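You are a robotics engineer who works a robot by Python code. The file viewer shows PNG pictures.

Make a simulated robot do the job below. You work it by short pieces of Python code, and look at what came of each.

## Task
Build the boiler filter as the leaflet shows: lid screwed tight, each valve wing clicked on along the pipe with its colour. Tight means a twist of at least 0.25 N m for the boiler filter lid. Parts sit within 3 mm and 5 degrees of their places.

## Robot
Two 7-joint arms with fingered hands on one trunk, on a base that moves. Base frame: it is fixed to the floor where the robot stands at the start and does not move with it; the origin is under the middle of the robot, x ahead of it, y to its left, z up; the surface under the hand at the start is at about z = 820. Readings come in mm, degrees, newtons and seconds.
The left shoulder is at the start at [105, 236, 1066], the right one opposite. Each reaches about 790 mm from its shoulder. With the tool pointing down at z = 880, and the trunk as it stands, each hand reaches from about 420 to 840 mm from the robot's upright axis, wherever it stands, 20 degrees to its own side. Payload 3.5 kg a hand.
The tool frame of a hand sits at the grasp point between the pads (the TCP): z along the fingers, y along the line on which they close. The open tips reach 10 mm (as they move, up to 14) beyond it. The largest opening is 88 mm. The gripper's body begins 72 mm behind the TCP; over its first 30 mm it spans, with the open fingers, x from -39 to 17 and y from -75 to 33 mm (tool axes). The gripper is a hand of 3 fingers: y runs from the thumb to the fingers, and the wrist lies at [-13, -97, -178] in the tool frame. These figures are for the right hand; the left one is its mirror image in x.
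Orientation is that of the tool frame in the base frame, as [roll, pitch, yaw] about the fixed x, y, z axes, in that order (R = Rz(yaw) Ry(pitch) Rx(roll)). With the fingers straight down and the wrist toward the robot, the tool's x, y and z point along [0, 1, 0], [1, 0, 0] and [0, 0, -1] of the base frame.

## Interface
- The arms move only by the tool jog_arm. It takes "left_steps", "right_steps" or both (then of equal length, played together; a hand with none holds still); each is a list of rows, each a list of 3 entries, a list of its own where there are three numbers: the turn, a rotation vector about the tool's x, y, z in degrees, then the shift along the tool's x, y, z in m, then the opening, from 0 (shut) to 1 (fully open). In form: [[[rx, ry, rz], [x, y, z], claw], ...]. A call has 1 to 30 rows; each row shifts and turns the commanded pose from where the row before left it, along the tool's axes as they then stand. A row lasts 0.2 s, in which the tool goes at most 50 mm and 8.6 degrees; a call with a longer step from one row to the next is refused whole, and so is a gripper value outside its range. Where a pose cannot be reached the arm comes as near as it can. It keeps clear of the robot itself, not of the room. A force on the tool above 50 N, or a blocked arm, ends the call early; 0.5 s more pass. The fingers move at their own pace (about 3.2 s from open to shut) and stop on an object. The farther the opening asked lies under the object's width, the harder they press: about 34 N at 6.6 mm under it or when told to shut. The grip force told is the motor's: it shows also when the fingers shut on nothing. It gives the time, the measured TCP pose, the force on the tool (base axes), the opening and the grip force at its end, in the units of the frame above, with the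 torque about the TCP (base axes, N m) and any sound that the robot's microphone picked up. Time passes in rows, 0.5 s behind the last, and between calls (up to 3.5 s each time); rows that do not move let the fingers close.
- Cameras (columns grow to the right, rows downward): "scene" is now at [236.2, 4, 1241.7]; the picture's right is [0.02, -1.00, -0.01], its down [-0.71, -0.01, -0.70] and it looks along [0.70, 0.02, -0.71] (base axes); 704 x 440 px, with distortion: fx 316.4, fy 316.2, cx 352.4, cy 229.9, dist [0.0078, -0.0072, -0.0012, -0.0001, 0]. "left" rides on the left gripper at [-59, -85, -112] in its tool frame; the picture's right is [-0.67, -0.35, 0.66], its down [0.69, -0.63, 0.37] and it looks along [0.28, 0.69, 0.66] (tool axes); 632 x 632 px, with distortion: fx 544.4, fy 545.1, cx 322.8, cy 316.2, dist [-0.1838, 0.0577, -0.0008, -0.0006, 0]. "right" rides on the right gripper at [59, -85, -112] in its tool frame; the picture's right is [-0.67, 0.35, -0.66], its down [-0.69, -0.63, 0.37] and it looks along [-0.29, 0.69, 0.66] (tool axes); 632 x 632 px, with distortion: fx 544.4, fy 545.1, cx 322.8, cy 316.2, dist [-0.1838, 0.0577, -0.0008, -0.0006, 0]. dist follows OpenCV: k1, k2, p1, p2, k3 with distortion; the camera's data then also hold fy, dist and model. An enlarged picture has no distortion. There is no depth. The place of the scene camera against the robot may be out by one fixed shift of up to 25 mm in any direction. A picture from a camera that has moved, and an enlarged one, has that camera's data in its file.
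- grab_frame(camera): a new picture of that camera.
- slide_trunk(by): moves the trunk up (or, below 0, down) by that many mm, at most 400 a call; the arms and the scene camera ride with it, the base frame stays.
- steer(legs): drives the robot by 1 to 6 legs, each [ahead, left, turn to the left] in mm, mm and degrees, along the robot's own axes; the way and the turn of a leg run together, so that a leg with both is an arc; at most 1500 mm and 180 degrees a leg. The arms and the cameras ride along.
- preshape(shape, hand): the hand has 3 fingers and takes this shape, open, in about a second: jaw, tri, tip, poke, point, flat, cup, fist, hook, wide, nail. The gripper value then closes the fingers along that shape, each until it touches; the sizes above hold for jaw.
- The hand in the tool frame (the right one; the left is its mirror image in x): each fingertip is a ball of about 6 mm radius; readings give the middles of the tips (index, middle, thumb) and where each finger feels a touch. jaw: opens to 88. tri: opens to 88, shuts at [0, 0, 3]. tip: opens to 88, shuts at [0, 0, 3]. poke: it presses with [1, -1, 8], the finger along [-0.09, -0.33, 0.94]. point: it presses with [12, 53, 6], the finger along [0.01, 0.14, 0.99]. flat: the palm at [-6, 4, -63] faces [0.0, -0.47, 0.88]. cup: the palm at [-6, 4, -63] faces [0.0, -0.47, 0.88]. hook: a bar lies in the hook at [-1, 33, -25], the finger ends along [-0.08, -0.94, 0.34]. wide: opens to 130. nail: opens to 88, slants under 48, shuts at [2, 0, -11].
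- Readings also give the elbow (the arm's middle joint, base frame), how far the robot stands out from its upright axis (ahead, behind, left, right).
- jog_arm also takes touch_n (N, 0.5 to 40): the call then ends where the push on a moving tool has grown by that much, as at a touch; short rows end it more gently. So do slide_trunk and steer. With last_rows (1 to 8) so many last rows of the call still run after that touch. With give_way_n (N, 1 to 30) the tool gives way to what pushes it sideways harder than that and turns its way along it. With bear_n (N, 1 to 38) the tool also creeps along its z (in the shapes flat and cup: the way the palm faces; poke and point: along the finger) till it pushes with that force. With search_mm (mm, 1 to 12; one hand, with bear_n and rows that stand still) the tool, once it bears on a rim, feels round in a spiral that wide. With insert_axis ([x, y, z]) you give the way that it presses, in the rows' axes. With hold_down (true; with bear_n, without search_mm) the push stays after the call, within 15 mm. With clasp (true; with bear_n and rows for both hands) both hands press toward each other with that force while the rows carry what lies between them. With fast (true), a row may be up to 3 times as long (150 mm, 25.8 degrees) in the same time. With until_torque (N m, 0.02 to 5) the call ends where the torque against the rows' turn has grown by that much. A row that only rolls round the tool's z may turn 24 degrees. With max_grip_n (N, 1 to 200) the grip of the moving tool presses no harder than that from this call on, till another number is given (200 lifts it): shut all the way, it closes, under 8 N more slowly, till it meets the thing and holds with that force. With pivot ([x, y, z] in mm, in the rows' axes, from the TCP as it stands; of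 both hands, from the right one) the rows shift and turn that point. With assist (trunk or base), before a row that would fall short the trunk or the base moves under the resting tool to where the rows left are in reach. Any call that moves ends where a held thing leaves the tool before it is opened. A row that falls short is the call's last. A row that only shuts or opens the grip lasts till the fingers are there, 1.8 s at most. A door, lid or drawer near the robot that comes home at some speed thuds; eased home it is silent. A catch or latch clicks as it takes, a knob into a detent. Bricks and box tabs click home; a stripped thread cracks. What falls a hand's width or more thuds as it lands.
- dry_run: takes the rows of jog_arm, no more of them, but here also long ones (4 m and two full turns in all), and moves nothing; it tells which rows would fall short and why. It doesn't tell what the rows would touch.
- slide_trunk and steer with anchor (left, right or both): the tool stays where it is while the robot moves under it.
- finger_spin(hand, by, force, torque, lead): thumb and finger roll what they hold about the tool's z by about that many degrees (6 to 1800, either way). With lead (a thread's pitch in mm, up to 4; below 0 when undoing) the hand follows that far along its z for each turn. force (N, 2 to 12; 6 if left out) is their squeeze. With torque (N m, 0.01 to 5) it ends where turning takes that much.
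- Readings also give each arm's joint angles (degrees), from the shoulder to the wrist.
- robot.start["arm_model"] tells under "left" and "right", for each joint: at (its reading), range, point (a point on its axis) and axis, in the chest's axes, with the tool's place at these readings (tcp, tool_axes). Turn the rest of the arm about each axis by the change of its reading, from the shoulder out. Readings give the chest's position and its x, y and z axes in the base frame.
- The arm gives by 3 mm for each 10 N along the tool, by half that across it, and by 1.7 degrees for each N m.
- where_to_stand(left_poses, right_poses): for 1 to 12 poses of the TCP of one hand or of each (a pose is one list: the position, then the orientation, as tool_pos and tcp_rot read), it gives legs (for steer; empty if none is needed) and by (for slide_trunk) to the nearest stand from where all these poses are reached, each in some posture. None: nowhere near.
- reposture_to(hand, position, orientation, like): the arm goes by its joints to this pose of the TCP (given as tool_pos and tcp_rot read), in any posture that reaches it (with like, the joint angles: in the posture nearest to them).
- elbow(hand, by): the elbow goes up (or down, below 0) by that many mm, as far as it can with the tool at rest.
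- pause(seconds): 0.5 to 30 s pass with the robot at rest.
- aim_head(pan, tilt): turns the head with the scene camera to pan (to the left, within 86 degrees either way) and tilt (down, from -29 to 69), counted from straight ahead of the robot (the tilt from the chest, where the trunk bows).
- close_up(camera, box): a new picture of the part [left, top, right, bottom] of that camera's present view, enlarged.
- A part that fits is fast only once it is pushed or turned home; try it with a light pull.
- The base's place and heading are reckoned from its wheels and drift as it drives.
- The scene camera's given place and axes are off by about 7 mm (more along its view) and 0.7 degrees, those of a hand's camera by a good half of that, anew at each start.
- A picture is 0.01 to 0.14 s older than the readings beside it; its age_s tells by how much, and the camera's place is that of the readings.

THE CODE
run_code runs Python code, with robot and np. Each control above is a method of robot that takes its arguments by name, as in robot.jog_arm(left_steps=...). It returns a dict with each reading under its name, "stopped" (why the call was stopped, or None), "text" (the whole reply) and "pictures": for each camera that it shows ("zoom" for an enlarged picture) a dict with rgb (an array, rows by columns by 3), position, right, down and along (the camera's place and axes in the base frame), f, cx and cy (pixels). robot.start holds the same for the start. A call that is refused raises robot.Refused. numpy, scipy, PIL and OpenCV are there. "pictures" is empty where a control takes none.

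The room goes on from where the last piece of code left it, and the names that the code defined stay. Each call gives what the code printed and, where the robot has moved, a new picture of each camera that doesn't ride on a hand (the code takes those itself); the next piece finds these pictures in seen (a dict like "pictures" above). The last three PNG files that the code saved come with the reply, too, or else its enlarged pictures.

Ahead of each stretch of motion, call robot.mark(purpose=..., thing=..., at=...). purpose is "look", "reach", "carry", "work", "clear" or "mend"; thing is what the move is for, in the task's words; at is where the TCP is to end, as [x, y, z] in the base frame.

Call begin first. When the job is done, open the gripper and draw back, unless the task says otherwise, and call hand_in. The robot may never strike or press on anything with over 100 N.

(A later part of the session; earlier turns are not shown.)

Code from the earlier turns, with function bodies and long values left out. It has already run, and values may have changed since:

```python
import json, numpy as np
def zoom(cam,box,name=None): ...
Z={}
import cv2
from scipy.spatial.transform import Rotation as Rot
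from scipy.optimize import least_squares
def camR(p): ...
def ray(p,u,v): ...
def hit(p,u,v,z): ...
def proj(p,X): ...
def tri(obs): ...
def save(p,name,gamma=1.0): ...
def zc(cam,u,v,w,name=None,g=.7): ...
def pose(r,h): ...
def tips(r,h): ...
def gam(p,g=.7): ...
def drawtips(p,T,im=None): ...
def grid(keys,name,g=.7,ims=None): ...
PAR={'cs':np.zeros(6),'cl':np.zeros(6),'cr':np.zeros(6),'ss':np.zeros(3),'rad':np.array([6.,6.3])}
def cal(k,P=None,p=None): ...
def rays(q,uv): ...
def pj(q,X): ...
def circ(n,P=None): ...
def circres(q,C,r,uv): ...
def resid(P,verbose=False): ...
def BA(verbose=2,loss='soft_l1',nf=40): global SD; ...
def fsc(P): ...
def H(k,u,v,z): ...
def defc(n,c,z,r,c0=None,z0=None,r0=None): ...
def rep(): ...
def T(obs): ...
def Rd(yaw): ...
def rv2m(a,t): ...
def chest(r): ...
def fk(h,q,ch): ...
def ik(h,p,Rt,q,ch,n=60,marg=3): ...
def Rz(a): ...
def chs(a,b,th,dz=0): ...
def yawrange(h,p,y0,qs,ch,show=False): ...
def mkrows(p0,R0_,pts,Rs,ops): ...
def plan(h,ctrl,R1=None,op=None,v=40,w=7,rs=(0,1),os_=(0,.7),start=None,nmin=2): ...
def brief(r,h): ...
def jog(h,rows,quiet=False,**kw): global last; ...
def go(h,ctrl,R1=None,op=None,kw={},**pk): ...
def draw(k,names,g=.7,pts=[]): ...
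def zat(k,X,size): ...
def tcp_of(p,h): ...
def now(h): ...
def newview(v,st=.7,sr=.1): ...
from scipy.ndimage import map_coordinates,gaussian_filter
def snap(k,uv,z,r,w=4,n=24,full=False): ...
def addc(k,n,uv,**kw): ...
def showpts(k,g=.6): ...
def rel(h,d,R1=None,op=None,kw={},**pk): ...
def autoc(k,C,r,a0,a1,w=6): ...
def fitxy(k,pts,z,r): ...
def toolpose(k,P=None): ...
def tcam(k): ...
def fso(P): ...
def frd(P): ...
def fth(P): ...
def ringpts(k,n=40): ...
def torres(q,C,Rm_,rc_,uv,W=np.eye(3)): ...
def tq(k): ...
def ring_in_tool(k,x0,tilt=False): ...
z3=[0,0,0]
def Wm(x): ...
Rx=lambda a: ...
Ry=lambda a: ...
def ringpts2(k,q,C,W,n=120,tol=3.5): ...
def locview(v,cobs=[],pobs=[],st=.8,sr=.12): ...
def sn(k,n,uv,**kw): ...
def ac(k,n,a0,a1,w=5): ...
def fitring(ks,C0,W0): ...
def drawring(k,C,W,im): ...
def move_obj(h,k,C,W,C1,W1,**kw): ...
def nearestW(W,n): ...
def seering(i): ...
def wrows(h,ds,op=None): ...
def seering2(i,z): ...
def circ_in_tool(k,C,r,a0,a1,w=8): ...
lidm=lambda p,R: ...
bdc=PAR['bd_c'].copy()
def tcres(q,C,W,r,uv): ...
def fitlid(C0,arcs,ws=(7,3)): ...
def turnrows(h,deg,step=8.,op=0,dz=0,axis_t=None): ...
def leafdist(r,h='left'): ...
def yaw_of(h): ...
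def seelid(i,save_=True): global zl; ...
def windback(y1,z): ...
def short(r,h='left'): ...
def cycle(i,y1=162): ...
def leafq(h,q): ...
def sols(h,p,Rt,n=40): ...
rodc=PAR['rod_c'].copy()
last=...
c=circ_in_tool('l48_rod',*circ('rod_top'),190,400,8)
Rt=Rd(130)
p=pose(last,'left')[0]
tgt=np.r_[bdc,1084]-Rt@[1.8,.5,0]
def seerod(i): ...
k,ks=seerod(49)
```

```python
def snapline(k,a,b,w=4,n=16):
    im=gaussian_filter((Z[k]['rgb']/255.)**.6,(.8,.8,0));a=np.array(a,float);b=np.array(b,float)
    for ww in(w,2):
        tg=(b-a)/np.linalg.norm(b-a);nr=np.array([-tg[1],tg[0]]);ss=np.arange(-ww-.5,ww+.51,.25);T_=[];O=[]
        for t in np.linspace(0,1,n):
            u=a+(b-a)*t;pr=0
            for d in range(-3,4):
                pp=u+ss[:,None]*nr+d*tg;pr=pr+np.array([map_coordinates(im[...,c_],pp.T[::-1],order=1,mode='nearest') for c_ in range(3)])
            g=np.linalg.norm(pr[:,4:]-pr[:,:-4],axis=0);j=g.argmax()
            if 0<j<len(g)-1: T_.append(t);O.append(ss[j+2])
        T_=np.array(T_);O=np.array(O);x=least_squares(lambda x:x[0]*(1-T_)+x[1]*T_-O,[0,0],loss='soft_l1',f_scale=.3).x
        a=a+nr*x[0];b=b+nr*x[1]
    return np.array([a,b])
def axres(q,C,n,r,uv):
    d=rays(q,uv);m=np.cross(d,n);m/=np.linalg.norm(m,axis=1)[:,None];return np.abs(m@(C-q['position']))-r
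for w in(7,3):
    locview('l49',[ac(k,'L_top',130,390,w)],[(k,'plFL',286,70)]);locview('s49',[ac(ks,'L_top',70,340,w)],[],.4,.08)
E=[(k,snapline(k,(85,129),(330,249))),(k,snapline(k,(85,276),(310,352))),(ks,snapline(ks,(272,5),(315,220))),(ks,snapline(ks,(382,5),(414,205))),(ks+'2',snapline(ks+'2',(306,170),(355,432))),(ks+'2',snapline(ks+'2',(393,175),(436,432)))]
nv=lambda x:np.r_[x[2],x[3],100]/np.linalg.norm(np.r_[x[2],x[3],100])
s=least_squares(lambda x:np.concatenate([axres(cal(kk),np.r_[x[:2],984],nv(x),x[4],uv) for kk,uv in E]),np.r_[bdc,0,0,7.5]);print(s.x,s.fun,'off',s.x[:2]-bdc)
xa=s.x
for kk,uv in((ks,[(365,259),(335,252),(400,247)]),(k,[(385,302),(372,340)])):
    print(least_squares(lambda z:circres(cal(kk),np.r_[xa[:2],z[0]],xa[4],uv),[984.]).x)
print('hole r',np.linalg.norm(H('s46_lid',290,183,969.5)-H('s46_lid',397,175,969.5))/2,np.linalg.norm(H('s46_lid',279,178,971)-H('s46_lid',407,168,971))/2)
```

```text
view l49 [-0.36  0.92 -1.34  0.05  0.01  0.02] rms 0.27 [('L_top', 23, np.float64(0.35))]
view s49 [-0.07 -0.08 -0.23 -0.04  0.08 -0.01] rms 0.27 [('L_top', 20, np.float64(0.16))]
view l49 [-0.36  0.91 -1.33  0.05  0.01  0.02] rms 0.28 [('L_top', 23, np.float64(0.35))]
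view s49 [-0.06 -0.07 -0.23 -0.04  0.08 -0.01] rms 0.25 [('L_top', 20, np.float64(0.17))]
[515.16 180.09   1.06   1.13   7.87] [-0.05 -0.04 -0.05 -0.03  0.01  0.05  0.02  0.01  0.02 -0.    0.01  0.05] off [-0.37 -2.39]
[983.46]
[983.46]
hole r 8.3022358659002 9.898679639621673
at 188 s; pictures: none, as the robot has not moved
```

```python
C=np.r_[xa[:2],983.5];W=nearestW(np.eye(3),nv(xa));C1=np.r_[bdc,975.5]
robot.mark(purpose='carry',thing='magnet rod',at=[516.2,182,1075.3])
p0,R0_=toolpose(k);rod_t=R0_.T@(C-p0);rod_n=R0_.T@nv(xa)
r=move_obj('left',k,C,W,C1,np.eye(3),v=4)
def fitrod(i):
    k,ks=seerod(i)
    for w in(9,3):
        locview('l%d'%i,[ac(k,'L_top',130,390,w)]);locview('s%d'%i,[ac(ks,'L_top',70,340,w)],[],.4,.08)
    p,R=toolpose(k);C=p+R@rod_t;n=R@rod_n;x=np.r_[C[:2],n[:2]*100]
    for w in(6,2):
        E=[];C=np.r_[x[:2],C[2]];n=nv(x)
        for kk,h0,h1 in((k,10,60),(ks,6,40),(ks+'2',35,75)):
            q=cal(kk);m=np.cross(n,C-q['position']);m/=np.linalg.norm(m)
            for sg in(-1,1):
                a,b=pj(q,[C+n*h0+sg*m*7.88,C+n*h1+sg*m*7.88]);E.append((kk,snapline(kk,a,b,w)))
        s=least_squares(lambda x:np.concatenate([axres(cal(kk),np.r_[x[:2],C[2]],nv(x),7.87,uv) for kk,uv in E]),x);x=s.x
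    print('tip off',x[:2]-bdc,'z',C[2],'lean',x[2:],s.fun.std().round(2));grid([k,ks],'a.png');return x,C[2]
xa,zt=fitrod(50)
```

```text
t 189.1 stopped: None
   left_tool_pos [517.1, 181.4, 1074.8]
   left_tcp_rot [179.0, -0.1, 129.9]
   left_force [-0.6, -0.8, -1.3]
   left_wrist_torque [-0.02, -0.01, -0.03]
   left_opening 18.9
   left_grip_force 11.9
   left_shape jaw
   left_fingertips [[-6.0, 14.5, 3.1], [8.9, 15.5, 3.5], [0.6, -17.3, 2.7]]
   left_touch [[-3.5, 12.2, 2.7], [6.5, 10.3, 2.2], [0.0, -13.4, 1.9]]
   left_joint angles [153.5, 64.1, -114.7, 111.0, 128.3, -104.4, 138.8]
   left_elbow [270.3, 362.9, 1301.7]
   left joints allow a turn about the tool's z of [130.0, -50.0]
  * chest position [48.8, 0.2, 1062.8]
   rows 4 err [1.43 0.19 0.25]
view l50 [ 0.31  0.46 -1.1  -0.   -0.01 -0.01] rms 0.28 [('L_top', 22, np.float64(0.3))]
view s50 [-0.08 -0.12 -0.21 -0.04  0.08 -0.02] rms 0.19 [('L_top', 20, np.float64(0.09))]
view l50 [ 0.32  0.44 -1.08 -0.   -0.01 -0.01] rms 0.27 [('L_top', 23, np.float64(0.3))]
view s50 [-0.07 -0.11 -0.21 -0.04  0.08 -0.02] rms 0.2 [('L_top', 19, np.float64(0.1))]
tip off [0.35 0.01] z 975.7987539770307 lean [-0.12 -0.45] 0.04
at 189 s; pictures: scene, a.png
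```

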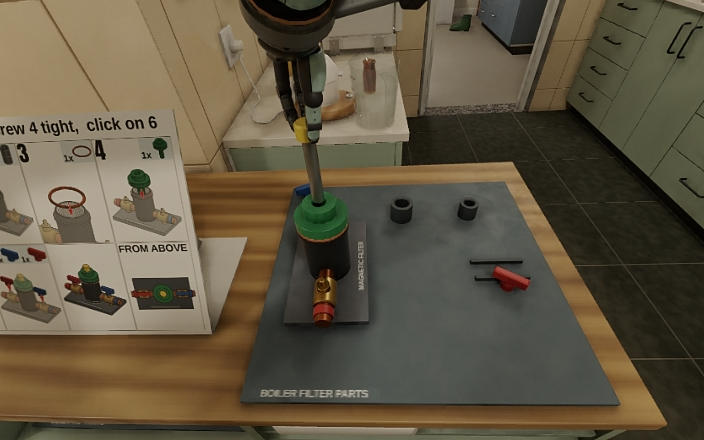

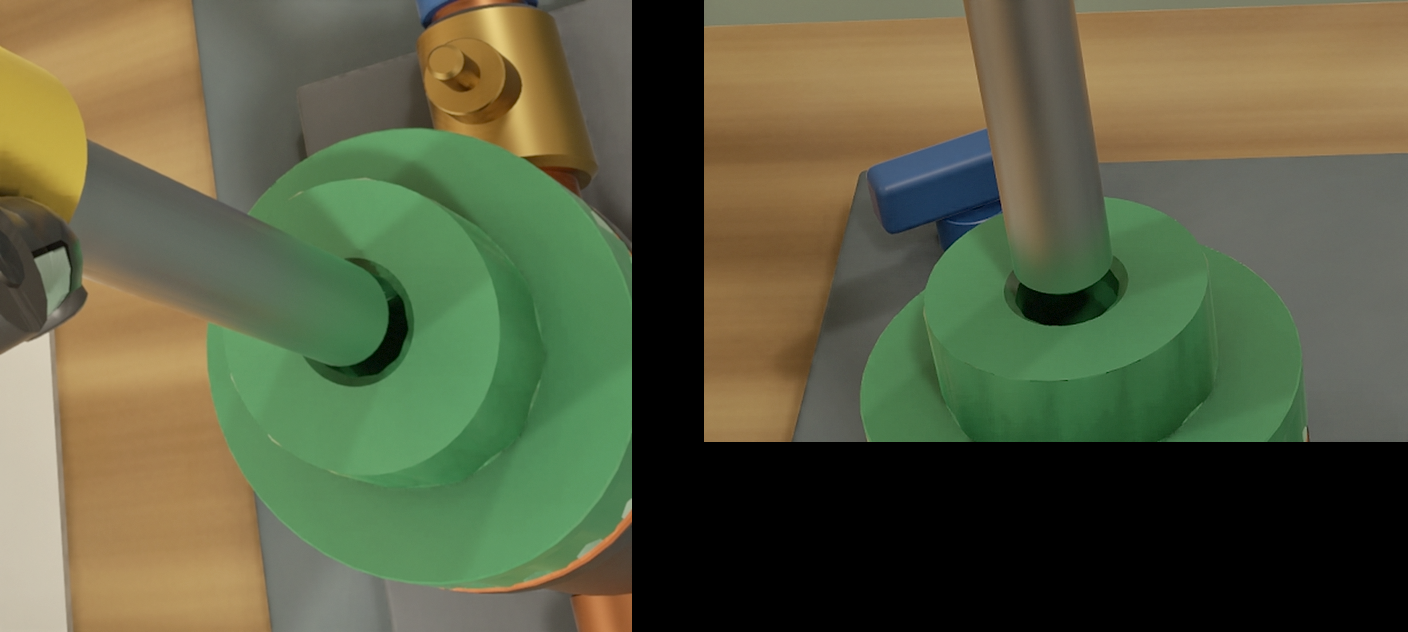

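```python
robot.mark(purpose='carry',thing='magnet rod',at=[516.8,181.6,982.7])
rows=wrows('left',[[-.3,0,-2.5],[0,0,-3],[0,0,-3.5]]+[[0,.02,-5]]*15+[[0,0,-3.5],[0,0,-2.5],[0,0,-2],[0,0,-1.5],[0,0,-1.5]])
r=jog('left',rows,touch_n=7)
zat('s51_rod',np.r_[bdc,975],110);Z['l51_rod']=zc('left',380,420,360);grid(['l51_rod','s51_rod'],'a.png')
```

```text
t 194.0 stopped: None
   left_tool_pos [516.5, 181.4, 982.4]
   left_tcp_rot [179.0, -0.1, 129.9]
   left_force [1.9, -1.2, 3.0]
   left_wrist_torque [0.05, -0.02, 0.03]
   left_opening 20.2
   left_grip_force 12.0
   left_shape jaw
   left_fingertips [[-6.0, 14.5, 3.1], [8.9, 15.5, 3.5], [0.6, -17.3, 2.7]]
   left_touch [[-3.4, 12.4, 2.9], [7.1, 10.9, 3.0], [0.6, -13.3, 2.0]]
   left_joint angles [143.9, 62.4, -117.3, 119.2, 114.1, -95.7, 147.7]
   left_elbow [305.0, 364.8, 1269.0]
   left joints allow a turn about the tool's z of [150.0, -50.0]
  * chest position [48.9, -0.1, 1062.9]
at 194 s; pictures: scene, a.png
```

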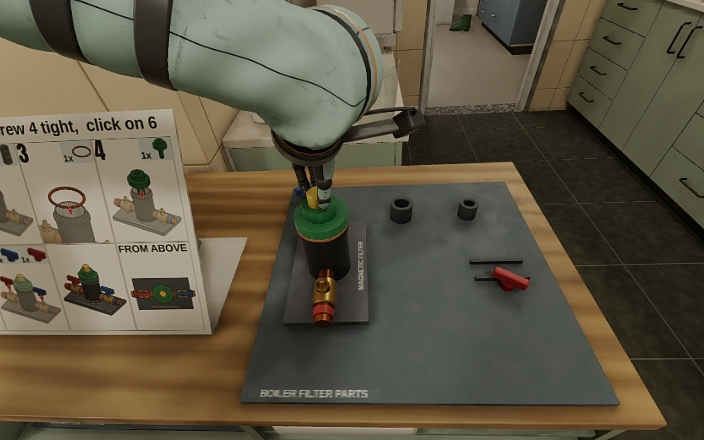

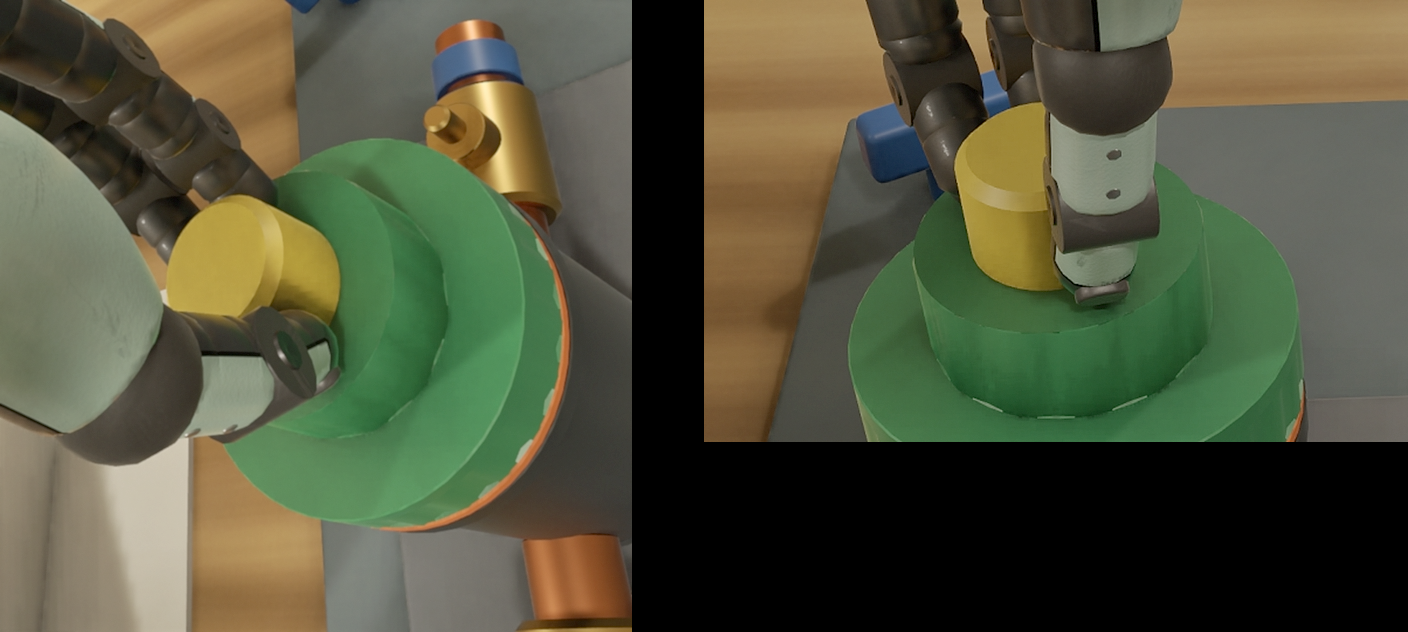

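```python
def wingmask(k,col):
    im=Z[k]['rgb'];hsv=cv2.cvtColor(cv2.GaussianBlur(im,(3,3),0),cv2.COLOR_RGB2HSV).astype(int)
    if col=='red': m=((hsv[...,0]<=6)|(hsv[...,0]>=174))&(hsv[...,1]>110)&(hsv[...,2]>18)
    else: m=(hsv[...,0]>=100)&(hsv[...,0]<=122)&(hsv[...,1]>75)&(hsv[...,2]>12)
    m=cv2.morphologyEx(m.astype(np.uint8),cv2.MORPH_CLOSE,np.ones((5,5),np.uint8));return cv2.morphologyEx(m,cv2.MORPH_OPEN,np.ones((3,3),np.uint8))
def wingpts(k,col,n=80):
    m=wingmask(k,col);cs,_=cv2.findContours(m,cv2.RETR_EXTERNAL,cv2.CHAIN_APPROX_NONE);cs=[c[:,0] for c in cs if len(c)>60]
    if not cs: return np.zeros((0,2))
    P=np.vstack(cs).astype(float);P=P[(P[:,0]>1)&(P[:,1]>1)&(P[:,0]<m.shape[1]-2)&(P[:,1]<m.shape[0]-2)]
    return P[np.linspace(0,len(P)-1,n).astype(int)]
WS=np.array([23.,5.5,28.5,12.5,2.5,9.])  # half length, half width, top, bar bottom, rounding, hub radius
def wsdf(X,S):
    a=np.abs(X-[0,0,(S[2]+S[3])/2])-(np.array([S[0],S[1],(S[2]-S[3])/2])-S[4])
    b=np.linalg.norm(np.maximum(a,0),axis=-1)+np.minimum(a.max(-1),0)-S[4]
    c=np.stack([np.linalg.norm(X[...,:2],axis=-1)-S[5],np.abs(X[...,2]-S[3]/2)-S[3]/2],-1)+.3
    return np.minimum(b,np.linalg.norm(np.maximum(c,0),axis=-1)+np.minimum(c.max(-1),0)-.3)
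def wres(q,C,W,uv,S):
    d=rays(q,uv)@W;o=(q['position']-C)@W;t0=d@([0,0,15]-o)
    t=t0[:,None]+np.arange(-32,32.1,.8);f=wsdf(o+d[:,None]*t[...,None],S)
    t=t[np.arange(len(t)),f.argmin(1)][:,None]+np.arange(-.8,.81,.05);return wsdf(o+d[:,None]*t[...,None],S).min(1)
for v in('l27',): pass
KR=['r0_red','s0_red','s2_red'];KB=['l0_blue','r6_blue','l30_blue','s2_blue','s1_blue']
U={k:wingpts(k,'red') for k in KR};U.update({k:wingpts(k,'blue') for k in KB})
zm=PAR['mat'][0]
def f(x):
    o=[]
    for i,k in enumerate(KR+KB):
        c=x[:3] if k in KR else x[3:6]
        o.append(wres(cal(k),np.r_[c[:2],zm],Rz(c[2]),U[k]+x[12+2*i:14+2*i],x[6:12]))
    return np.r_[np.concatenate(o),x[12:]*.1]
x=np.r_[541,-87,68,688.5,284.4,-49.5,WS,np.zeros(16)]
for fs in(1.,.2): s=least_squares(f,x,loss='cauchy',f_scale=fs,diff_step=None,x_scale=1.,jac='2-point');x=s.x
print(x,np.median(np.abs(s.fun)),zm);WS=x[6:12].copy();RW=x[:3].copy();BW=x[3:6].copy()
def drawwing(q,C,W,im):
    S=WS;t=np.radians(np.arange(0,360,12))
    P=[np.c_[S[5]*np.cos(t),S[5]*np.sin(t),0*t+z] for z in(0,)]
    for z in(S[3]+.7,S[2]-.7):
        for sy in(-1,1): P.append(np.c_[np.linspace(-S[0]+.7,S[0]-.7,16),np.ones(16)*sy*(S[1]-.7),np.ones(16)*z])
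    for u in pj(q,C+np.vstack(P)@W.T): cv2.circle(im,(int(u[0]*16),int(u[1]*16)),18,(0,255,0),-1,cv2.LINE_AA,4)
    return im
grid(None,'a.png',ims=[drawwing(cal(k),np.r_[c[:2],zm],Rz(c[2]),gam(Z[k])) for k,c in(('r0_red',RW),('l30_blue',BW))])
```

```text
[527.28 -84.9   68.67 688.6  285.31 -49.52  23.39   5.94  27.63  12.79   2.55   9.74 -48.48  56.62   1.95  40.2   -0.97  46.91   1.89   0.02   1.64
  -0.04  -0.37  -1.44   0.33   0.49  -0.8    0.45] 0.08751172416415465 828.2716716410387
at 194 s; pictures: a.png
```

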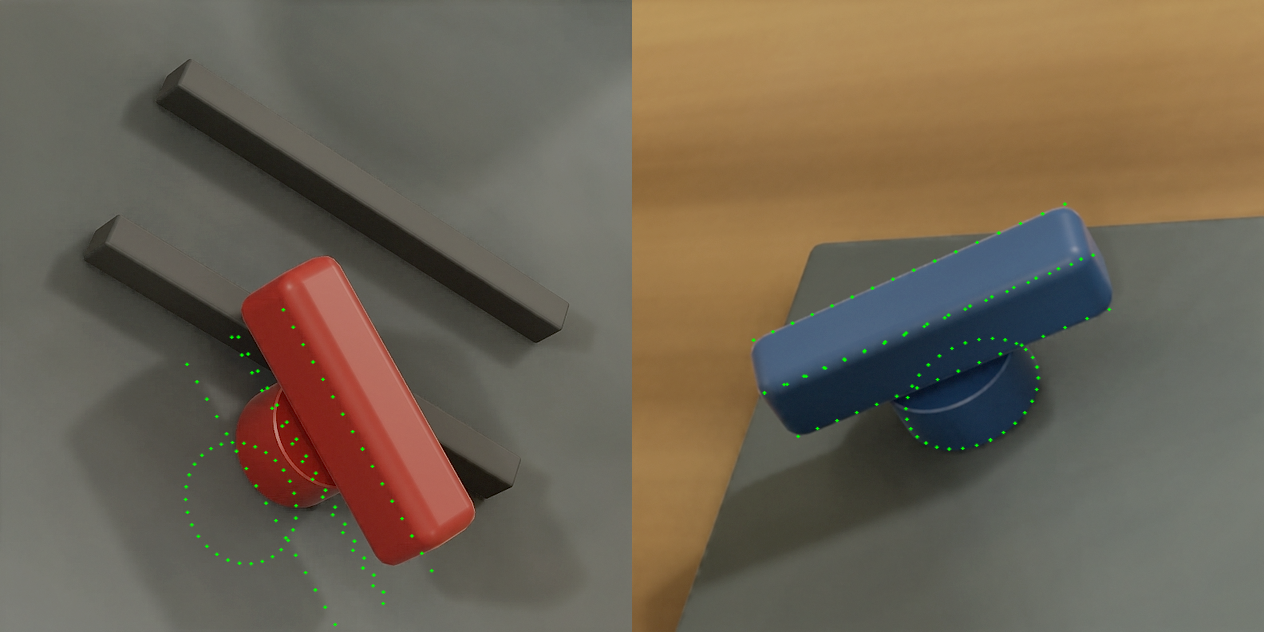

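```python
s=least_squares(lambda c:np.concatenate([wres(cal(k),np.r_[c[:2],zm],Rz(c[2]),U[k],WS) for k in KR]),[541,-87,68.5],loss='soft_l1',f_scale=.3);RW=s.x;print(RW,np.median(np.abs(s.fun)))
assert np.linalg.norm(RW[:2]-[541,-87])<4
robot.mark(purpose='clear',thing='magnet rod',at=[516.5,181.4,1010])
r=jog('left',[[z3,z3,.45]],quiet=True);short(r)
Rt=Rd(RW[2]);tgt=np.r_[RW[:2],876]-Rt@[1,0,0];p=pose(last,'left')[0]
robot.mark(purpose='reach',thing='red valve wing',at=tgt.tolist())
r=go('left',[p+[0,0,15],p+[0,0,40],tgt+[0,25,100],tgt],Rt,op=.34,v=32,rs=(.1,.9),os_=(.25,.7))
Z['l52_w']=zc('left',400,400,340);newview('l52')
def wing_in_tool(k,col,C0,W0,free=True,tol0=6):
    q=tq(k);uv=wingpts(k,col,160);x=np.r_[C0,0,0,0];Wf=lambda x:W0@Rot.from_rotvec(np.radians(x[3:])).as_matrix()
    for tol,fs in((tol0,1.),(1.5,.3),(.6,.15)):
        u=uv[np.abs(wres(q,x[:3],Wf(x),uv,WS))<tol]
        if free and tol<2: s=least_squares(lambda x:wres(q,x[:3],Wf(x),u,WS),x,loss='cauchy',f_scale=fs);x=s.x
        else: s=least_squares(lambda y:wres(q,y,Wf(x),u,WS),x[:3],loss='cauchy',f_scale=fs);x[:3]=s.x
    print('wing in tool',x,len(u),s.fun.std().round(2));return x[:3],Wf(x)
p,R=pose(last,'left')
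C,W=wing_in_tool('l52_w','red',R.T@(np.r_[RW[:2],zm]-p),R.T@Rz(RW[2]),False);print(R.T@(np.r_[RW[:2],zm]-p))
zat('s52_rod',np.r_[bdc,965],110)
grid(None,'a.png',ims=[drawwing(tq('l52_w'),C,W,gam(Z['l52_w'])),gam(Z['s52_rod'])])
```

```text
[540.64 -86.16  68.38] 0.2808286221945566
t 195.8 None [516.5, 181.2, 982.3] [179.1, -0.1, 129.9] F [-0.7, 0.6, 0.7] T [0.01, -0.01, -0.03] op 39.0 0.1 None []
t 199.1 stopped: None
   left_tool_pos [540.0, -86.2, 871.3]
   left_tcp_rot [179.9, 0.0, 68.3]
   left_force [-0.3, 0.4, 0.1]
   left_wrist_torque [0.03, 0.01, 0.0]
   left_opening 28.6
   left_grip_force 0.1
   left_shape jaw
   left_fingertips [[-4.7, 21.2, 4.6], [9.2, 20.4, 2.5], [0.0, -22.0, 3.3]]
   left_joint angles [117.6, 30.3, -96.1, 95.9, 83.3, -68.0, 100.8]
   left_elbow [404.0, 231.9, 1148.6]
   left joints allow a turn about the tool's z of [120.0, -60.0]
  * chest position [50.2, -1.5, 1062.8]
   rows 14 err [-0.28  0.89 -4.7 ]
wing in tool [-0.9  -0.02 42.01  0.    0.    0.  ] 123 0.09
[ 0.27  0.51 43.03]
at 199 s; pictures: scene, a.png
```

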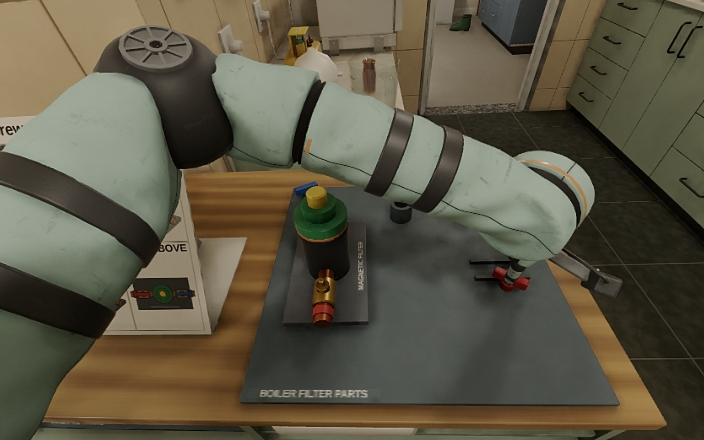

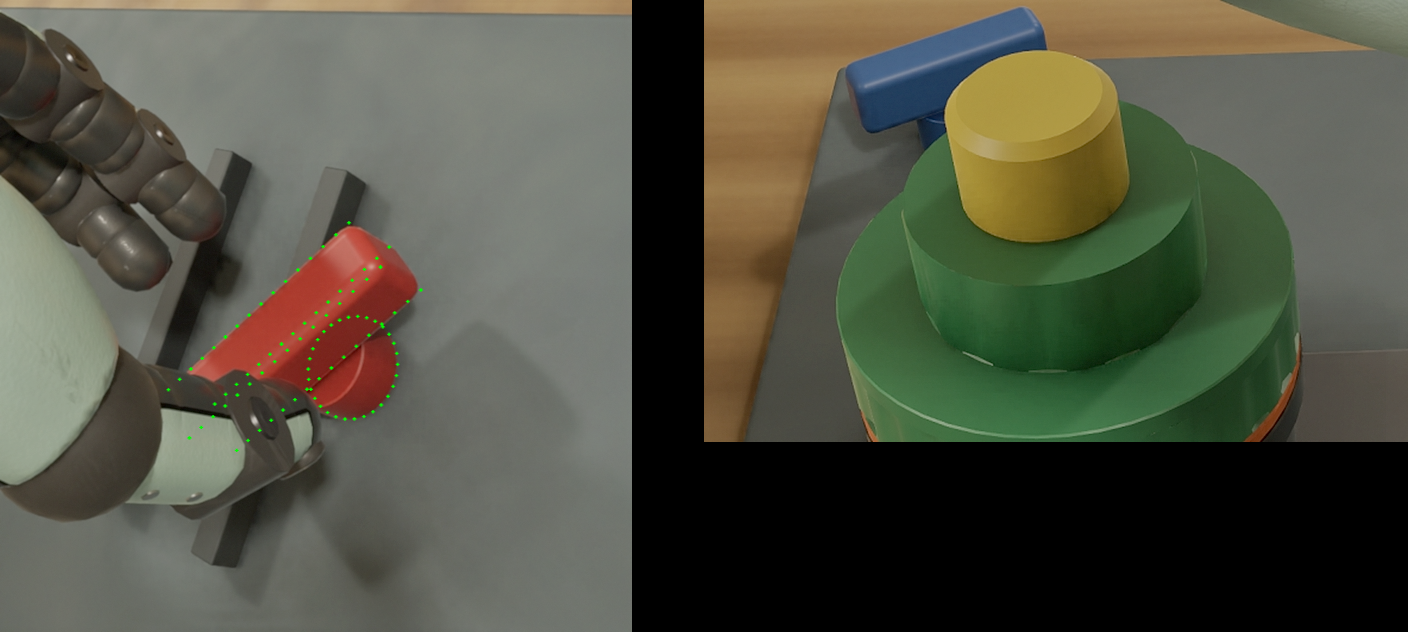

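```python
robot.mark(purpose='reach',thing='red valve wing',at=[540,-87.2,851.3])
r=rel('left',[0,-1,-22.5],op=.28,v=10)
Z['l53_w']=zc('left',400,400,340);p,R=pose(last,'left')
C,W=wing_in_tool('l53_w','red',R.T@(np.r_[RW[:2],zm]-p),R.T@Rz(RW[2]),False);print(R.T@(np.r_[RW[:2],zm]-p))
save(drawtips(tq('l53_w'),np.array(last['left_fingertips']),drawwing(tq('l53_w'),C,W,gam(Z['l53_w']))),'a.png')
```

```text
t 200.2 stopped: None
   left_tool_pos [538.8, -85.5, 850.7]
   left_tcp_rot [179.9, 0.0, 68.3]
   left_force [0.6, 0.1, -0.7]
   left_wrist_torque [-0.03, 0.03, -0.03]
   left_opening 23.0
   left_grip_force 0.1
   left_shape jaw
   left_fingertips [[-4.4, 17.7, 4.4], [9.4, 18.5, 4.2], [0.1, -18.7, 2.8]]
   left_joint angles [115.5, 29.0, -96.9, 95.5, 80.1, -67.4, 102.4]
   left_elbow [404.0, 226.5, 1134.3]
   left joints allow a turn about the tool's z of [120.0, -60.0]
  * chest position [50.2, -1.6, 1062.8]
   rows 4 err [-1.2  1.7  1.9]
wing in tool [ 5.11 13.73 36.54  0.    0.    0.  ] 83 0.28
[ 0.06  1.92 22.43]
at 200 s; pictures: scene, a.png
```

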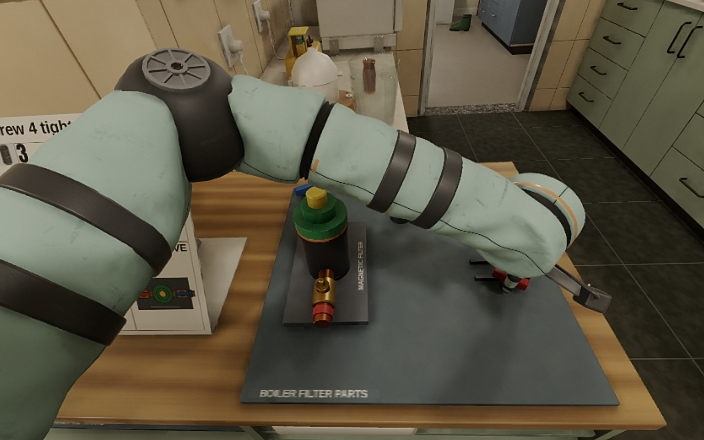

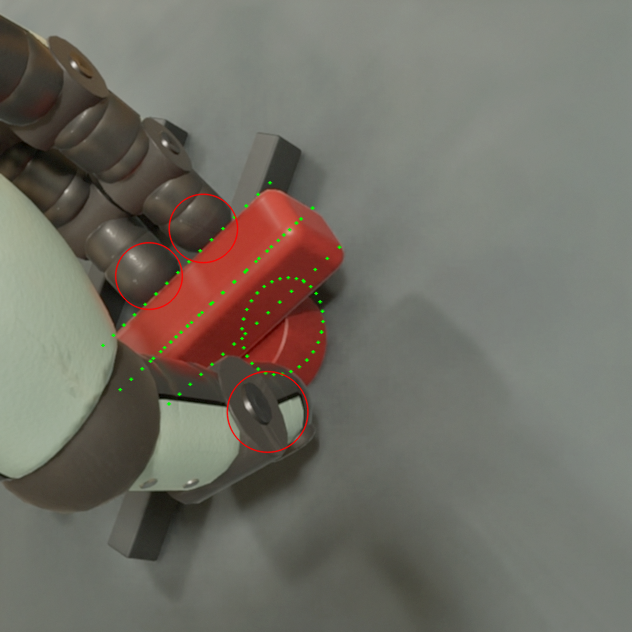

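```python
def robust(e,fs): return np.sign(e)*np.sqrt(np.log1p((e/fs)**2))
def fitwing(qs,col,C0,W0,sp=(2,2,1),sr=(.01,.01,.01),tol0=2.5,pr=True):
    UV=[wingpts(k,col,240) for k,q in qs];x=np.r_[C0,0,0,0];Wf=lambda x:W0@Rot.from_rotvec(np.radians(x[3:])).as_matrix();x0=x.copy();sg=np.r_[sp,sr]
    for tol,fs in((tol0,1.),(1.2,.5),(.5,.3)):
        us=[uv[np.abs(wres(q,x[:3],Wf(x),uv,WS))<tol] for (k,q),uv in zip(qs,UV)]
        us=[u[np.linspace(0,len(u)-1,min(70,len(u))).astype(int)] for u in us]
        s=least_squares(lambda x:np.r_[robust(np.concatenate([wres(q,x[:3],Wf(x),u,WS) for (k,q),u in zip(qs,us)]),fs)*(.5 if tol>2 else 1),(x-x0)/sg],x);x=s.x
    if pr: print('wing',x,[len(u) for u in us],[wres(q,x[:3],Wf(x),u,WS).std().round(2) for (k,q),u in zip(qs,us)],'sd',np.sqrt(np.diag(np.linalg.inv(s.jac.T@s.jac))))
    return x[:3],Wf(x)
C,W=fitwing([('l53_w',tq('l53_w'))],'red',R.T@(np.r_[RW[:2],zm]-p),R.T@Rz(RW[2]),sp=(2,2,.5))
assert abs(C[0])<3.5 and abs(C[1])<3.5 and abs(C[2]-22.5)<2.5
e=(C-[1,0,23])/1000
robot.mark(purpose='reach',thing='red valve wing',at=(p+R@e*1000).tolist())
r=jog('left',[[z3,(e/2).tolist(),.24],[z3,(e/2).tolist(),.2],[z3,z3,0],[z3,z3,0]],max_grip_n=30)
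Z['l54_w']=zc('left',400,400,340);p,R=pose(last,'left')
C,W=fitwing([('l54_w',tq('l54_w'))],'red',np.array([1,0,23.]),R.T@Rz(RW[2]),sp=(2,1,1),sr=(3,3,3))
zat('s54_w',np.r_[RW[:2],845],110);newview('s54',.4,.08)
grid(None,'a.png',ims=[drawtips(tq('l54_w'),np.array(last['left_fingertips']),drawwing(tq('l54_w'),C,W,gam(Z['l54_w']))),drawwing(cal('s54_w'),p+R@C,R@W,gam(Z['s54_w']))])
```

```text
wing [ 0.99  1.09 21.98  0.   -0.   -0.  ] [70] [np.float64(0.15)] sd [0.13 0.32 0.39 0.01 0.01 0.01]
t 201.8 stopped: None
   left_tool_pos [539.6, -88.4, 852.3]
   left_tcp_rot [179.9, 0.0, 68.3]
   left_force [0.4, -0.5, 0.4]
   left_mean force [-0.29, 0.39, -0.17]
   left_wrist_torque [0.01, -0.04, -0.01]
   left_opening 8.6
   left_grip_force 30.3
   left_shape jaw
   left_fingertips [[-5.7, 7.5, 2.3], [8.5, 9.0, 2.1], [1.2, -9.3, 2.4]]
   left_touch [[-5.4, 4.5, 2.1], [8.1, 5.6, 1.7], [0.2, -7.6, 1.9]]
   left_joint angles [115.5, 28.8, -96.8, 95.1, 80.2, -67.4, 102.1]
   left_elbow [405.1, 223.9, 1133.6]
   left joints allow a turn about the tool's z of [120.0, -60.0]
  * chest position [50.2, -1.6, 1062.8]
wing [ 3.32 -1.95 21.72  4.03 -4.18 -1.67] [70] [np.float64(0.13)] sd [0.31 0.36 0.73 0.94 0.46 0.57]
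at 202 s; pictures: scene, a.png
```

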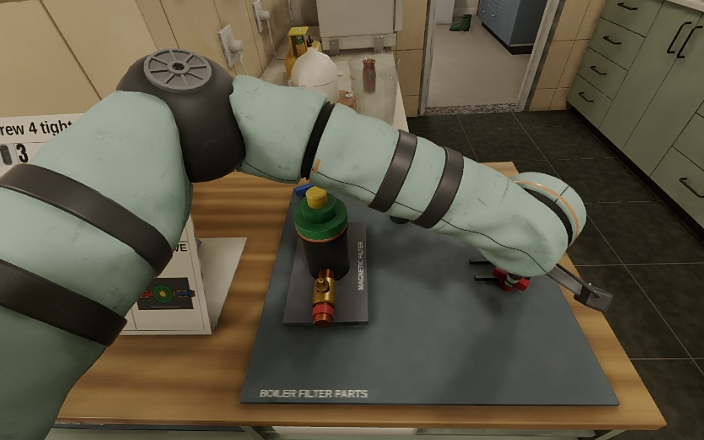

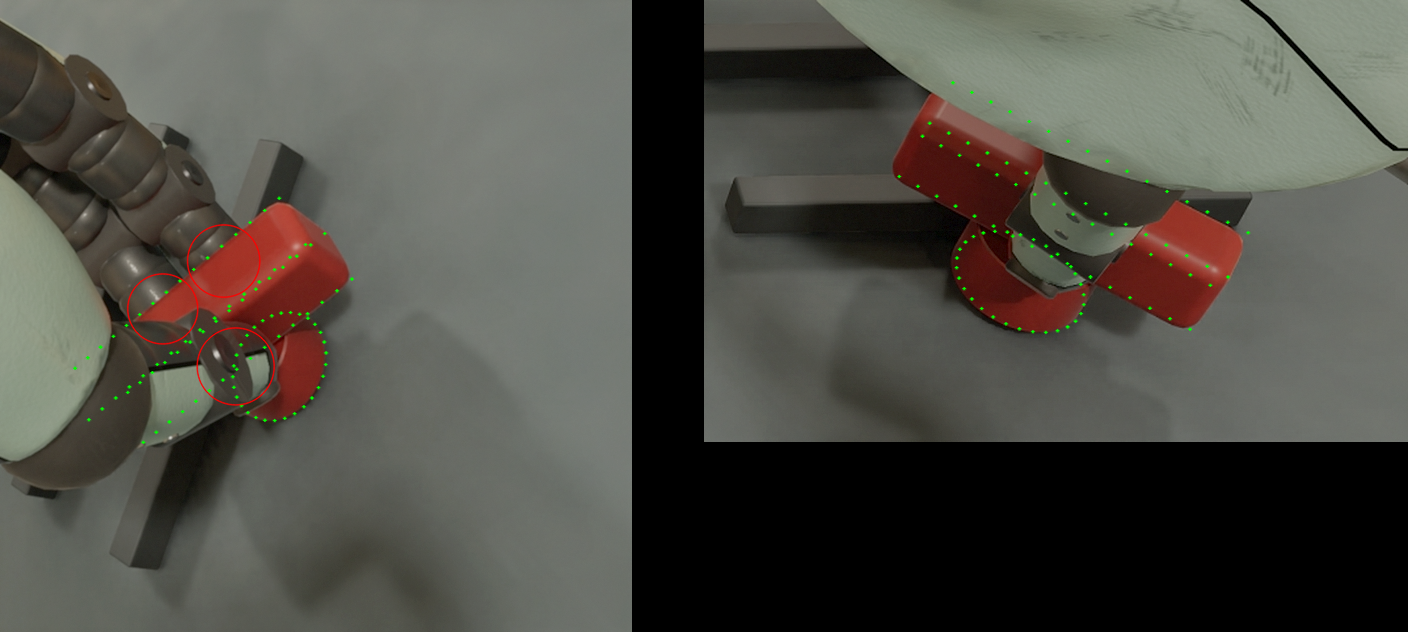

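```python
locview('s54',[],[('s54_w','b4',32,177)],.4,.08);newview('l54')
pt,Rt_=toolpose('l54_w');PAR['v_l54'][:3]=(p-pt)*.5;pt,Rt_=toolpose('l54_w')
Cw,Ww=fitwing([(k,cal(k)) for k in('l54_w','s54_w')],'red',pt+Rt_@C,Rt_@W,sp=(2,2,2),sr=(4,4,4))
wt_C,wt_W=Rt_.T@(Cw-pt),Rt_.T@Ww;print(wt_C,Rot.from_matrix(Ww).as_euler('xyz',degrees=True))
PIPE=14.1;rsc=PAR['rs_c'].copy();bsc=PAR['bs_c'].copy();ux=Rz(PIPE)[:,0]
Rt=Rz(PIPE)@wt_W.T;tgt=np.r_[rsc,910]-2*ux-Rt@wt_C;print(tgt,Rot.from_matrix(Rt).as_euler('xyz',degrees=True))
q,e,Ps=ik('left',tgt,Rt,np.array([100,86,-85,123,128,-50,-14.]),chest(last));print(q,e,leafq('left',q))
```

```text
view s54 [-0.07  0.06 -0.07  0.02  0.04  0.01] rms 0.12 []
wing [540.01 -84.19 827.93   1.81   0.5    1.97] [70, 70] [np.float64(0.34), np.float64(0.19)] sd [0.19 0.08 0.24 0.55 0.32 0.42]
[ 3.76 -1.75 24.11] [ 5.83 -3.98 68.61]
[443.39 165.24 934.35] [174.1    3.74  13.46]
[ 98.51  89.85 -81.45 122.06 141.15 -51.26 -22.06] 0.0006487101103529815 [231, 171, 99, 99]
at 202 s; pictures: none, as the robot has not moved
```

```python
p=pose(last,'left')[0]
robot.mark(purpose='carry',thing='red valve wing',at=tgt.tolist())
r=go('left',[p+[0,0,45],[435,50,955],tgt+[-12,-10,22],tgt],Rt,v=28,rs=(.08,.9));print(leafdist(last))
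def seewing(i,c,scene=True):
    k='l%d_w'%i;ks='s%d_w'%i;newview('l%d'%i,1.,.12);newview('s%d'%i,.5,.08)
    zat(k,np.r_[c,907],75)
    if scene: zat(ks,np.r_[c,905],105)
    return k,ks
k,ks=seewing(55,rsc);p,R=toolpose(k)
grid(None,'a.png',ims=[drawwing(cal(kk),p+R@wt_C,R@wt_W,draw(kk,['rs_top','rs_boss'])) for kk in(k,ks)])
```

```text
t 205.7 stopped: None
   left_tool_pos [443.0, 166.1, 935.3]
   left_tcp_rot [174.3, 3.6, 13.6]
   left_force [-0.3, -0.4, -0.6]
   left_wrist_torque [-0.02, 0.02, 0.01]
   left_opening 7.3
   left_grip_force 30.1
   left_shape jaw
   left_fingertips [[-5.0, 7.5, 3.3], [8.9, 8.0, 2.1], [-2.6, -10.5, 0.7]]
   left_touch [[-5.1, 6.5, 3.5], [7.2, 4.6, 1.8], [-0.6, -7.6, 2.2]]
   left_joint angles [95.0, 89.7, -76.4, 122.6, 139.4, -53.0, -19.0]
   left_elbow [242.2, 493.6, 1135.9]
   left joints allow a turn about the tool's z of [50.0, -170.0]
  * chest position [48.6, 0.6, 1062.9]
   rows 14 err [-0.39  0.86  0.95]
[229, 171, 103, 103]
at 206 s; pictures: scene, a.png
```

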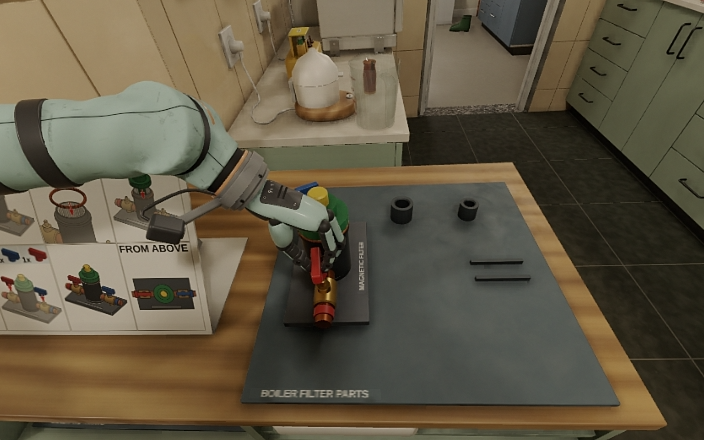

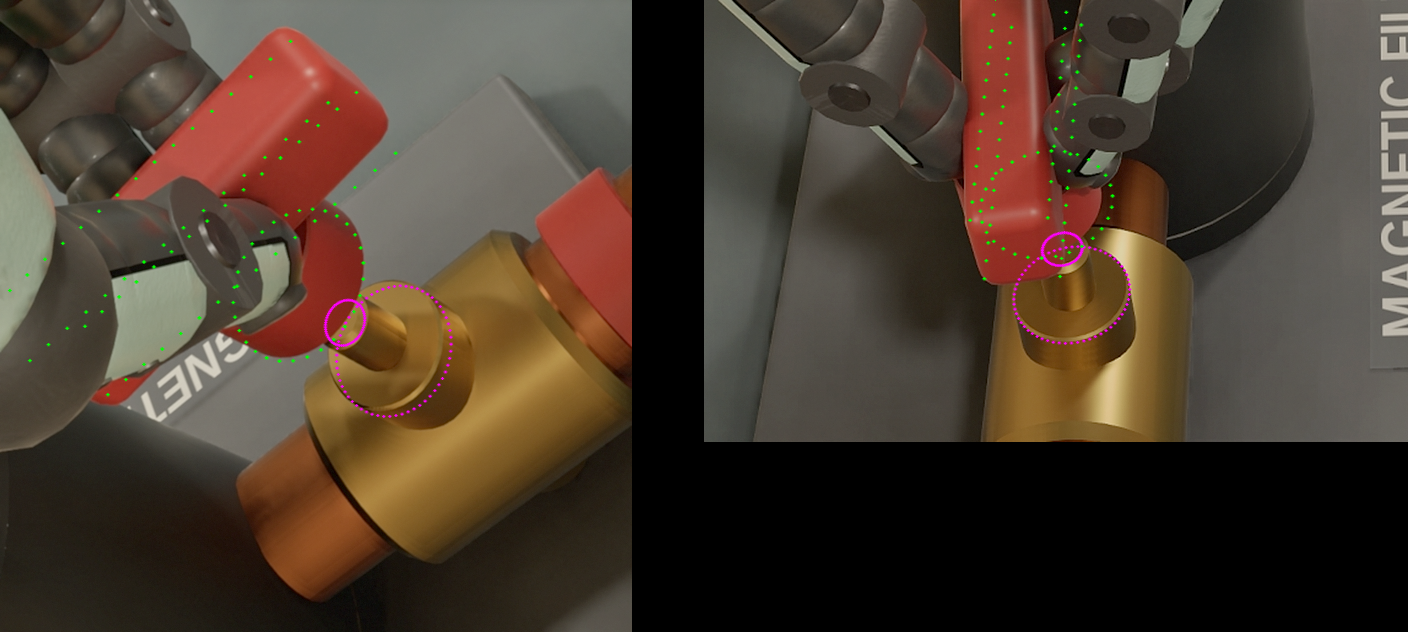

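```python
zat(ks,np.r_[rsc,915],130)
for w in(9,3):
    locview('l55',[ac(k,'rs_boss',60,270,w)],st=1.);locview('s55',[ac(ks,'rs_boss',120,300,w)],[],.5,.08)
p,R=toolpose(k)
Cw,Ww=fitwing([(kk,cal(kk)) for kk in(k,ks)],'red',p+R@wt_C,R@wt_W,sp=(4,4,4),sr=(10,10,10),tol0=5)
Cw,Ww=fitwing([(kk,cal(kk)) for kk in(k,ks)],'red',Cw,Ww,sp=(4,4,4),sr=(10,10,10),tol0=2.1)
def wrep(k,Cw,Ww,c):
    p,R=toolpose(k);print('off',Cw[:2]-c,'z',Cw[2],'rpy',Rot.from_matrix(Ww).as_euler('xyz',degrees=True),'in tool',R.T@(Cw-p),Rot.from_matrix(Rx(180)@R.T@Ww).as_euler('xyz',degrees=True))
wrep(k,Cw,Ww,rsc)
grid(None,'a.png',ims=[drawwing(cal(kk),Cw,Ww,draw(kk,['rs_top','rs_boss'])) for kk in(k,ks)]+[np.dstack([wingmask(kk,'red')*255]*3) for kk in(k,ks)])
```

```text
view l55 [-0.49  0.71 -0.62  0.03  0.02  0.  ] rms 0.21 [('rs_boss', 23, np.float64(-0.01))]
view s55 [-0.05 -0.09 -0.07 -0.02  0.01 -0.01] rms 0.13 [('rs_boss', 21, np.float64(0.03))]
view l55 [-0.53  0.76 -0.53  0.03  0.02  0.  ] rms 0.25 [('rs_boss', 24, np.float64(-0.04))]
view s55 [-0.05 -0.09 -0.07 -0.02  0.02 -0.01] rms 0.13 [('rs_boss', 21, np.float64(0.02))]
wing [444.07 167.15 913.17  -0.14  -1.26   6.44] [70, 70] [np.float64(0.13), np.float64(0.22)] sd [0.09 0.09 0.09 0.3  0.28 0.2 ]
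wing [444.07 167.16 913.17   0.    -0.01   0.  ] [70, 70] [np.float64(0.13), np.float64(0.22)] sd [0.09 0.09 0.09 0.3  0.28 0.2 ]
off [-3.55  1.64] z 913.1727754949961 rpy [-0.01 -1.4  20.83] in tool [ 2.6  -2.53 21.88] [ 5.21 -5.67  6.57]
at 206 s; pictures: a.png
```

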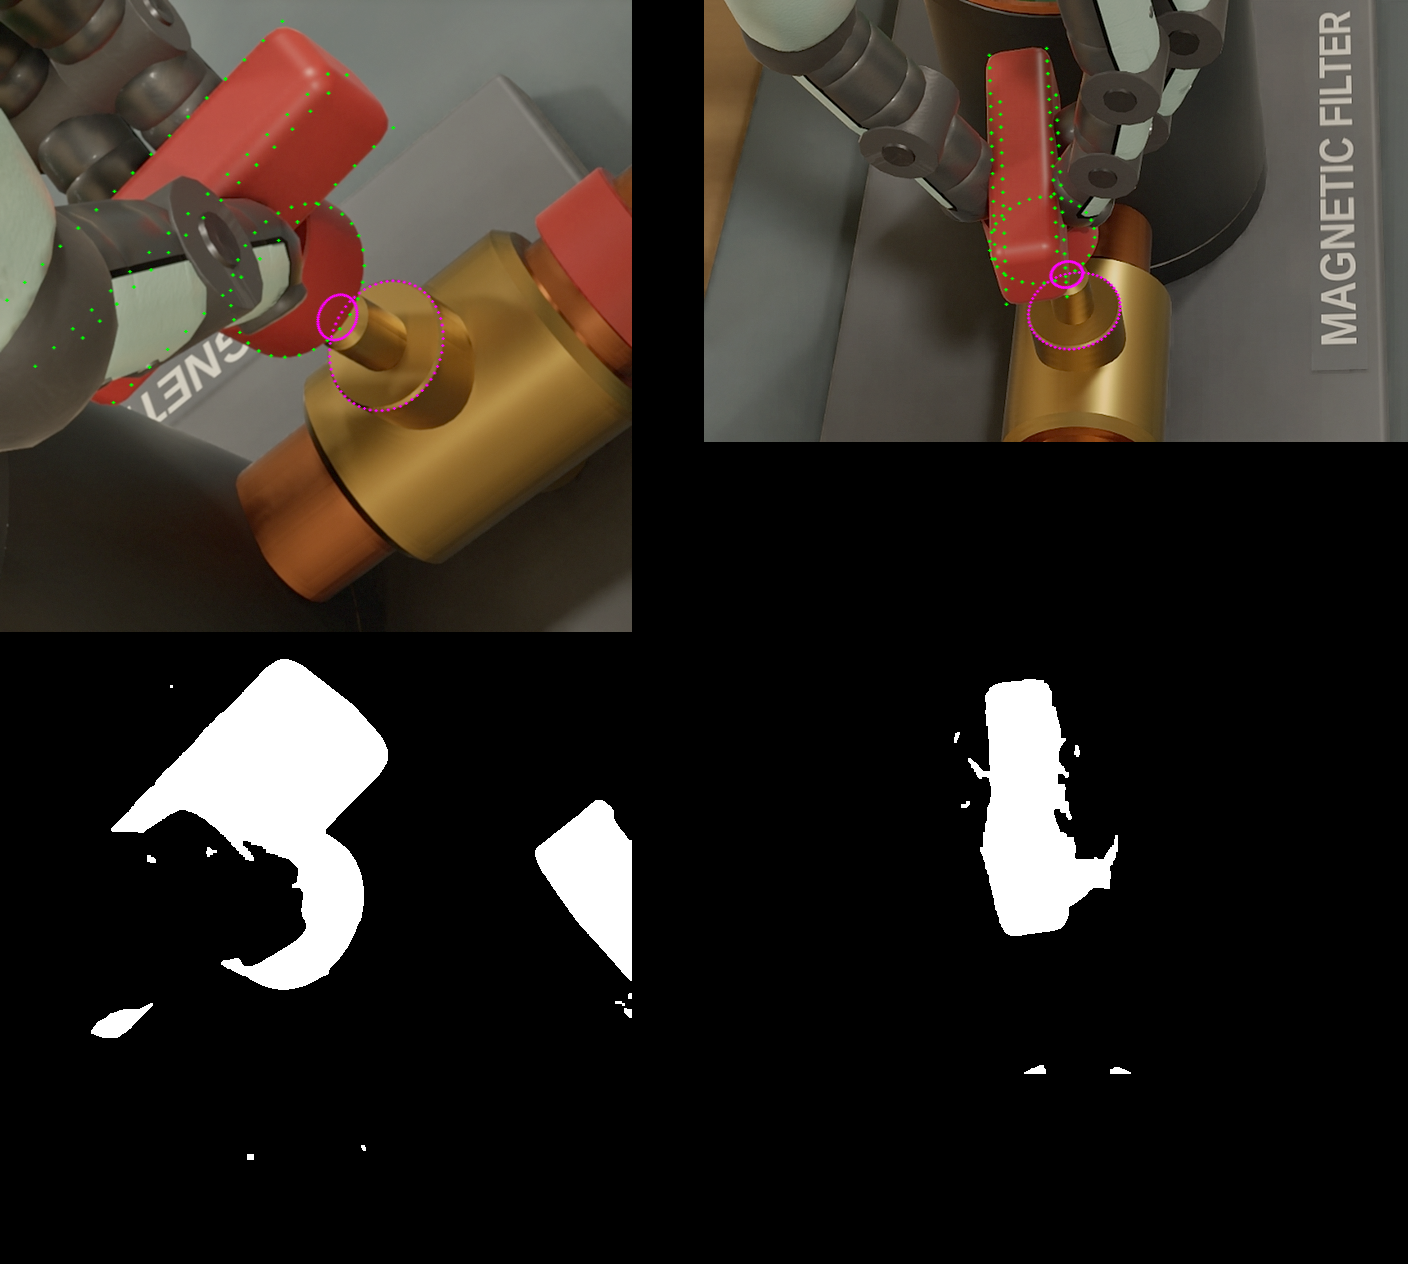

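```python
p,R=toolpose(k);wt_C,wt_W=R.T@(Cw-p),R.T@Ww
C1=np.r_[rsc,901.5];W1=Rz(PIPE)
robot.mark(purpose='carry',thing='red valve wing',at=(C1-W1@wt_W.T@wt_C).tolist())
r=move_obj('left',k,Cw,Ww,C1,W1,v=5,w=3);print(leafdist(last))
def meas_red(i,arcs=((60,230),(130,290))):
    global wt_C,wt_W
    k,ks=seewing(i,rsc,False);zat(ks,np.r_[rsc,905],130)
    for w in(9,3):
        locview('l%d'%i,[ac(k,'rs_boss',*arcs[0],w)],st=1.);locview('s%d'%i,[ac(ks,'rs_boss',*arcs[1],w)],[],.5,.08)
    p,R=toolpose(k)
    Cw,Ww=fitwing([(kk,cal(kk)) for kk in(k,ks)],'red',p+R@wt_C,R@wt_W,sp=(3,3,3),sr=(6,6,6),tol0=3)
    wrep(k,Cw,Ww,rsc);wt_C,wt_W=R.T@(Cw-p),R.T@Ww
    grid(None,'a.png',ims=[drawwing(cal(kk),Cw,Ww,draw(kk,['rs_top','rs_boss'])) for kk in(k,ks)]);return k,Cw,Ww
k,Cw,Ww=meas_red(56,((70,220),(215,290)))
```

```text
t 207.0 stopped: None
   left_tool_pos [449.2, 162.6, 923.8]
   left_tcp_rot [174.0, 5.3, 6.7]
   left_force [0.1, 0.5, 0.5]
   left_wrist_torque [0.0, 0.04, 0.0]
   left_opening 7.0
   left_grip_force 29.8
   left_shape jaw
   left_fingertips [[-5.0, 7.5, 3.3], [8.9, 8.0, 2.1], [-1.3, -10.1, 2.2]]
   left_touch [[-4.4, 4.8, 2.2], [8.2, 4.3, 2.3], [-0.7, -7.0, 1.4]]
   left_joint angles [94.1, 85.8, -77.2, 117.3, 146.6, -57.8, -27.8]
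   left_elbow [260.3, 484.8, 1128.9]
   left joints allow a turn about the tool's z of [40.0, -180.0]
  * chest position [48.7, 0.6, 1062.7]
   rows 4 err [ 2.21 -2.55  0.14]
[211, 151, 83, 85]
view l56 [-0.19  0.11 -0.19  0.01  0.01 -0.  ] rms 0.17 [('rs_boss', 23, np.float64(0.01))]
view s56 [-0.07 -0.08 -0.08 -0.02  0.02 -0.  ] rms 0.24 [('rs_boss', 22, np.float64(0.01))]
view l56 [-0.19  0.11 -0.19  0.01  0.01 -0.  ] rms 0.15 [('rs_boss', 23, np.float64(0.01))]
view s56 [-0.06 -0.1  -0.07 -0.02  0.02 -0.01] rms 0.19 [('rs_boss', 22, np.float64(0.01))]
wing [449.27 163.35 901.41  -2.2    0.2   -1.59] [70, 70] [np.float64(0.14), np.float64(0.2)] sd [0.09 0.1  0.08 0.31 0.27 0.17]
off [ 1.65 -2.17] z 901.409080706031 rpy [-2.21  0.57 12.42] in tool [ 2.64 -2.83 20.88] [ 3.17 -5.35  4.99]
at 207 s; pictures: scene, a.png
```

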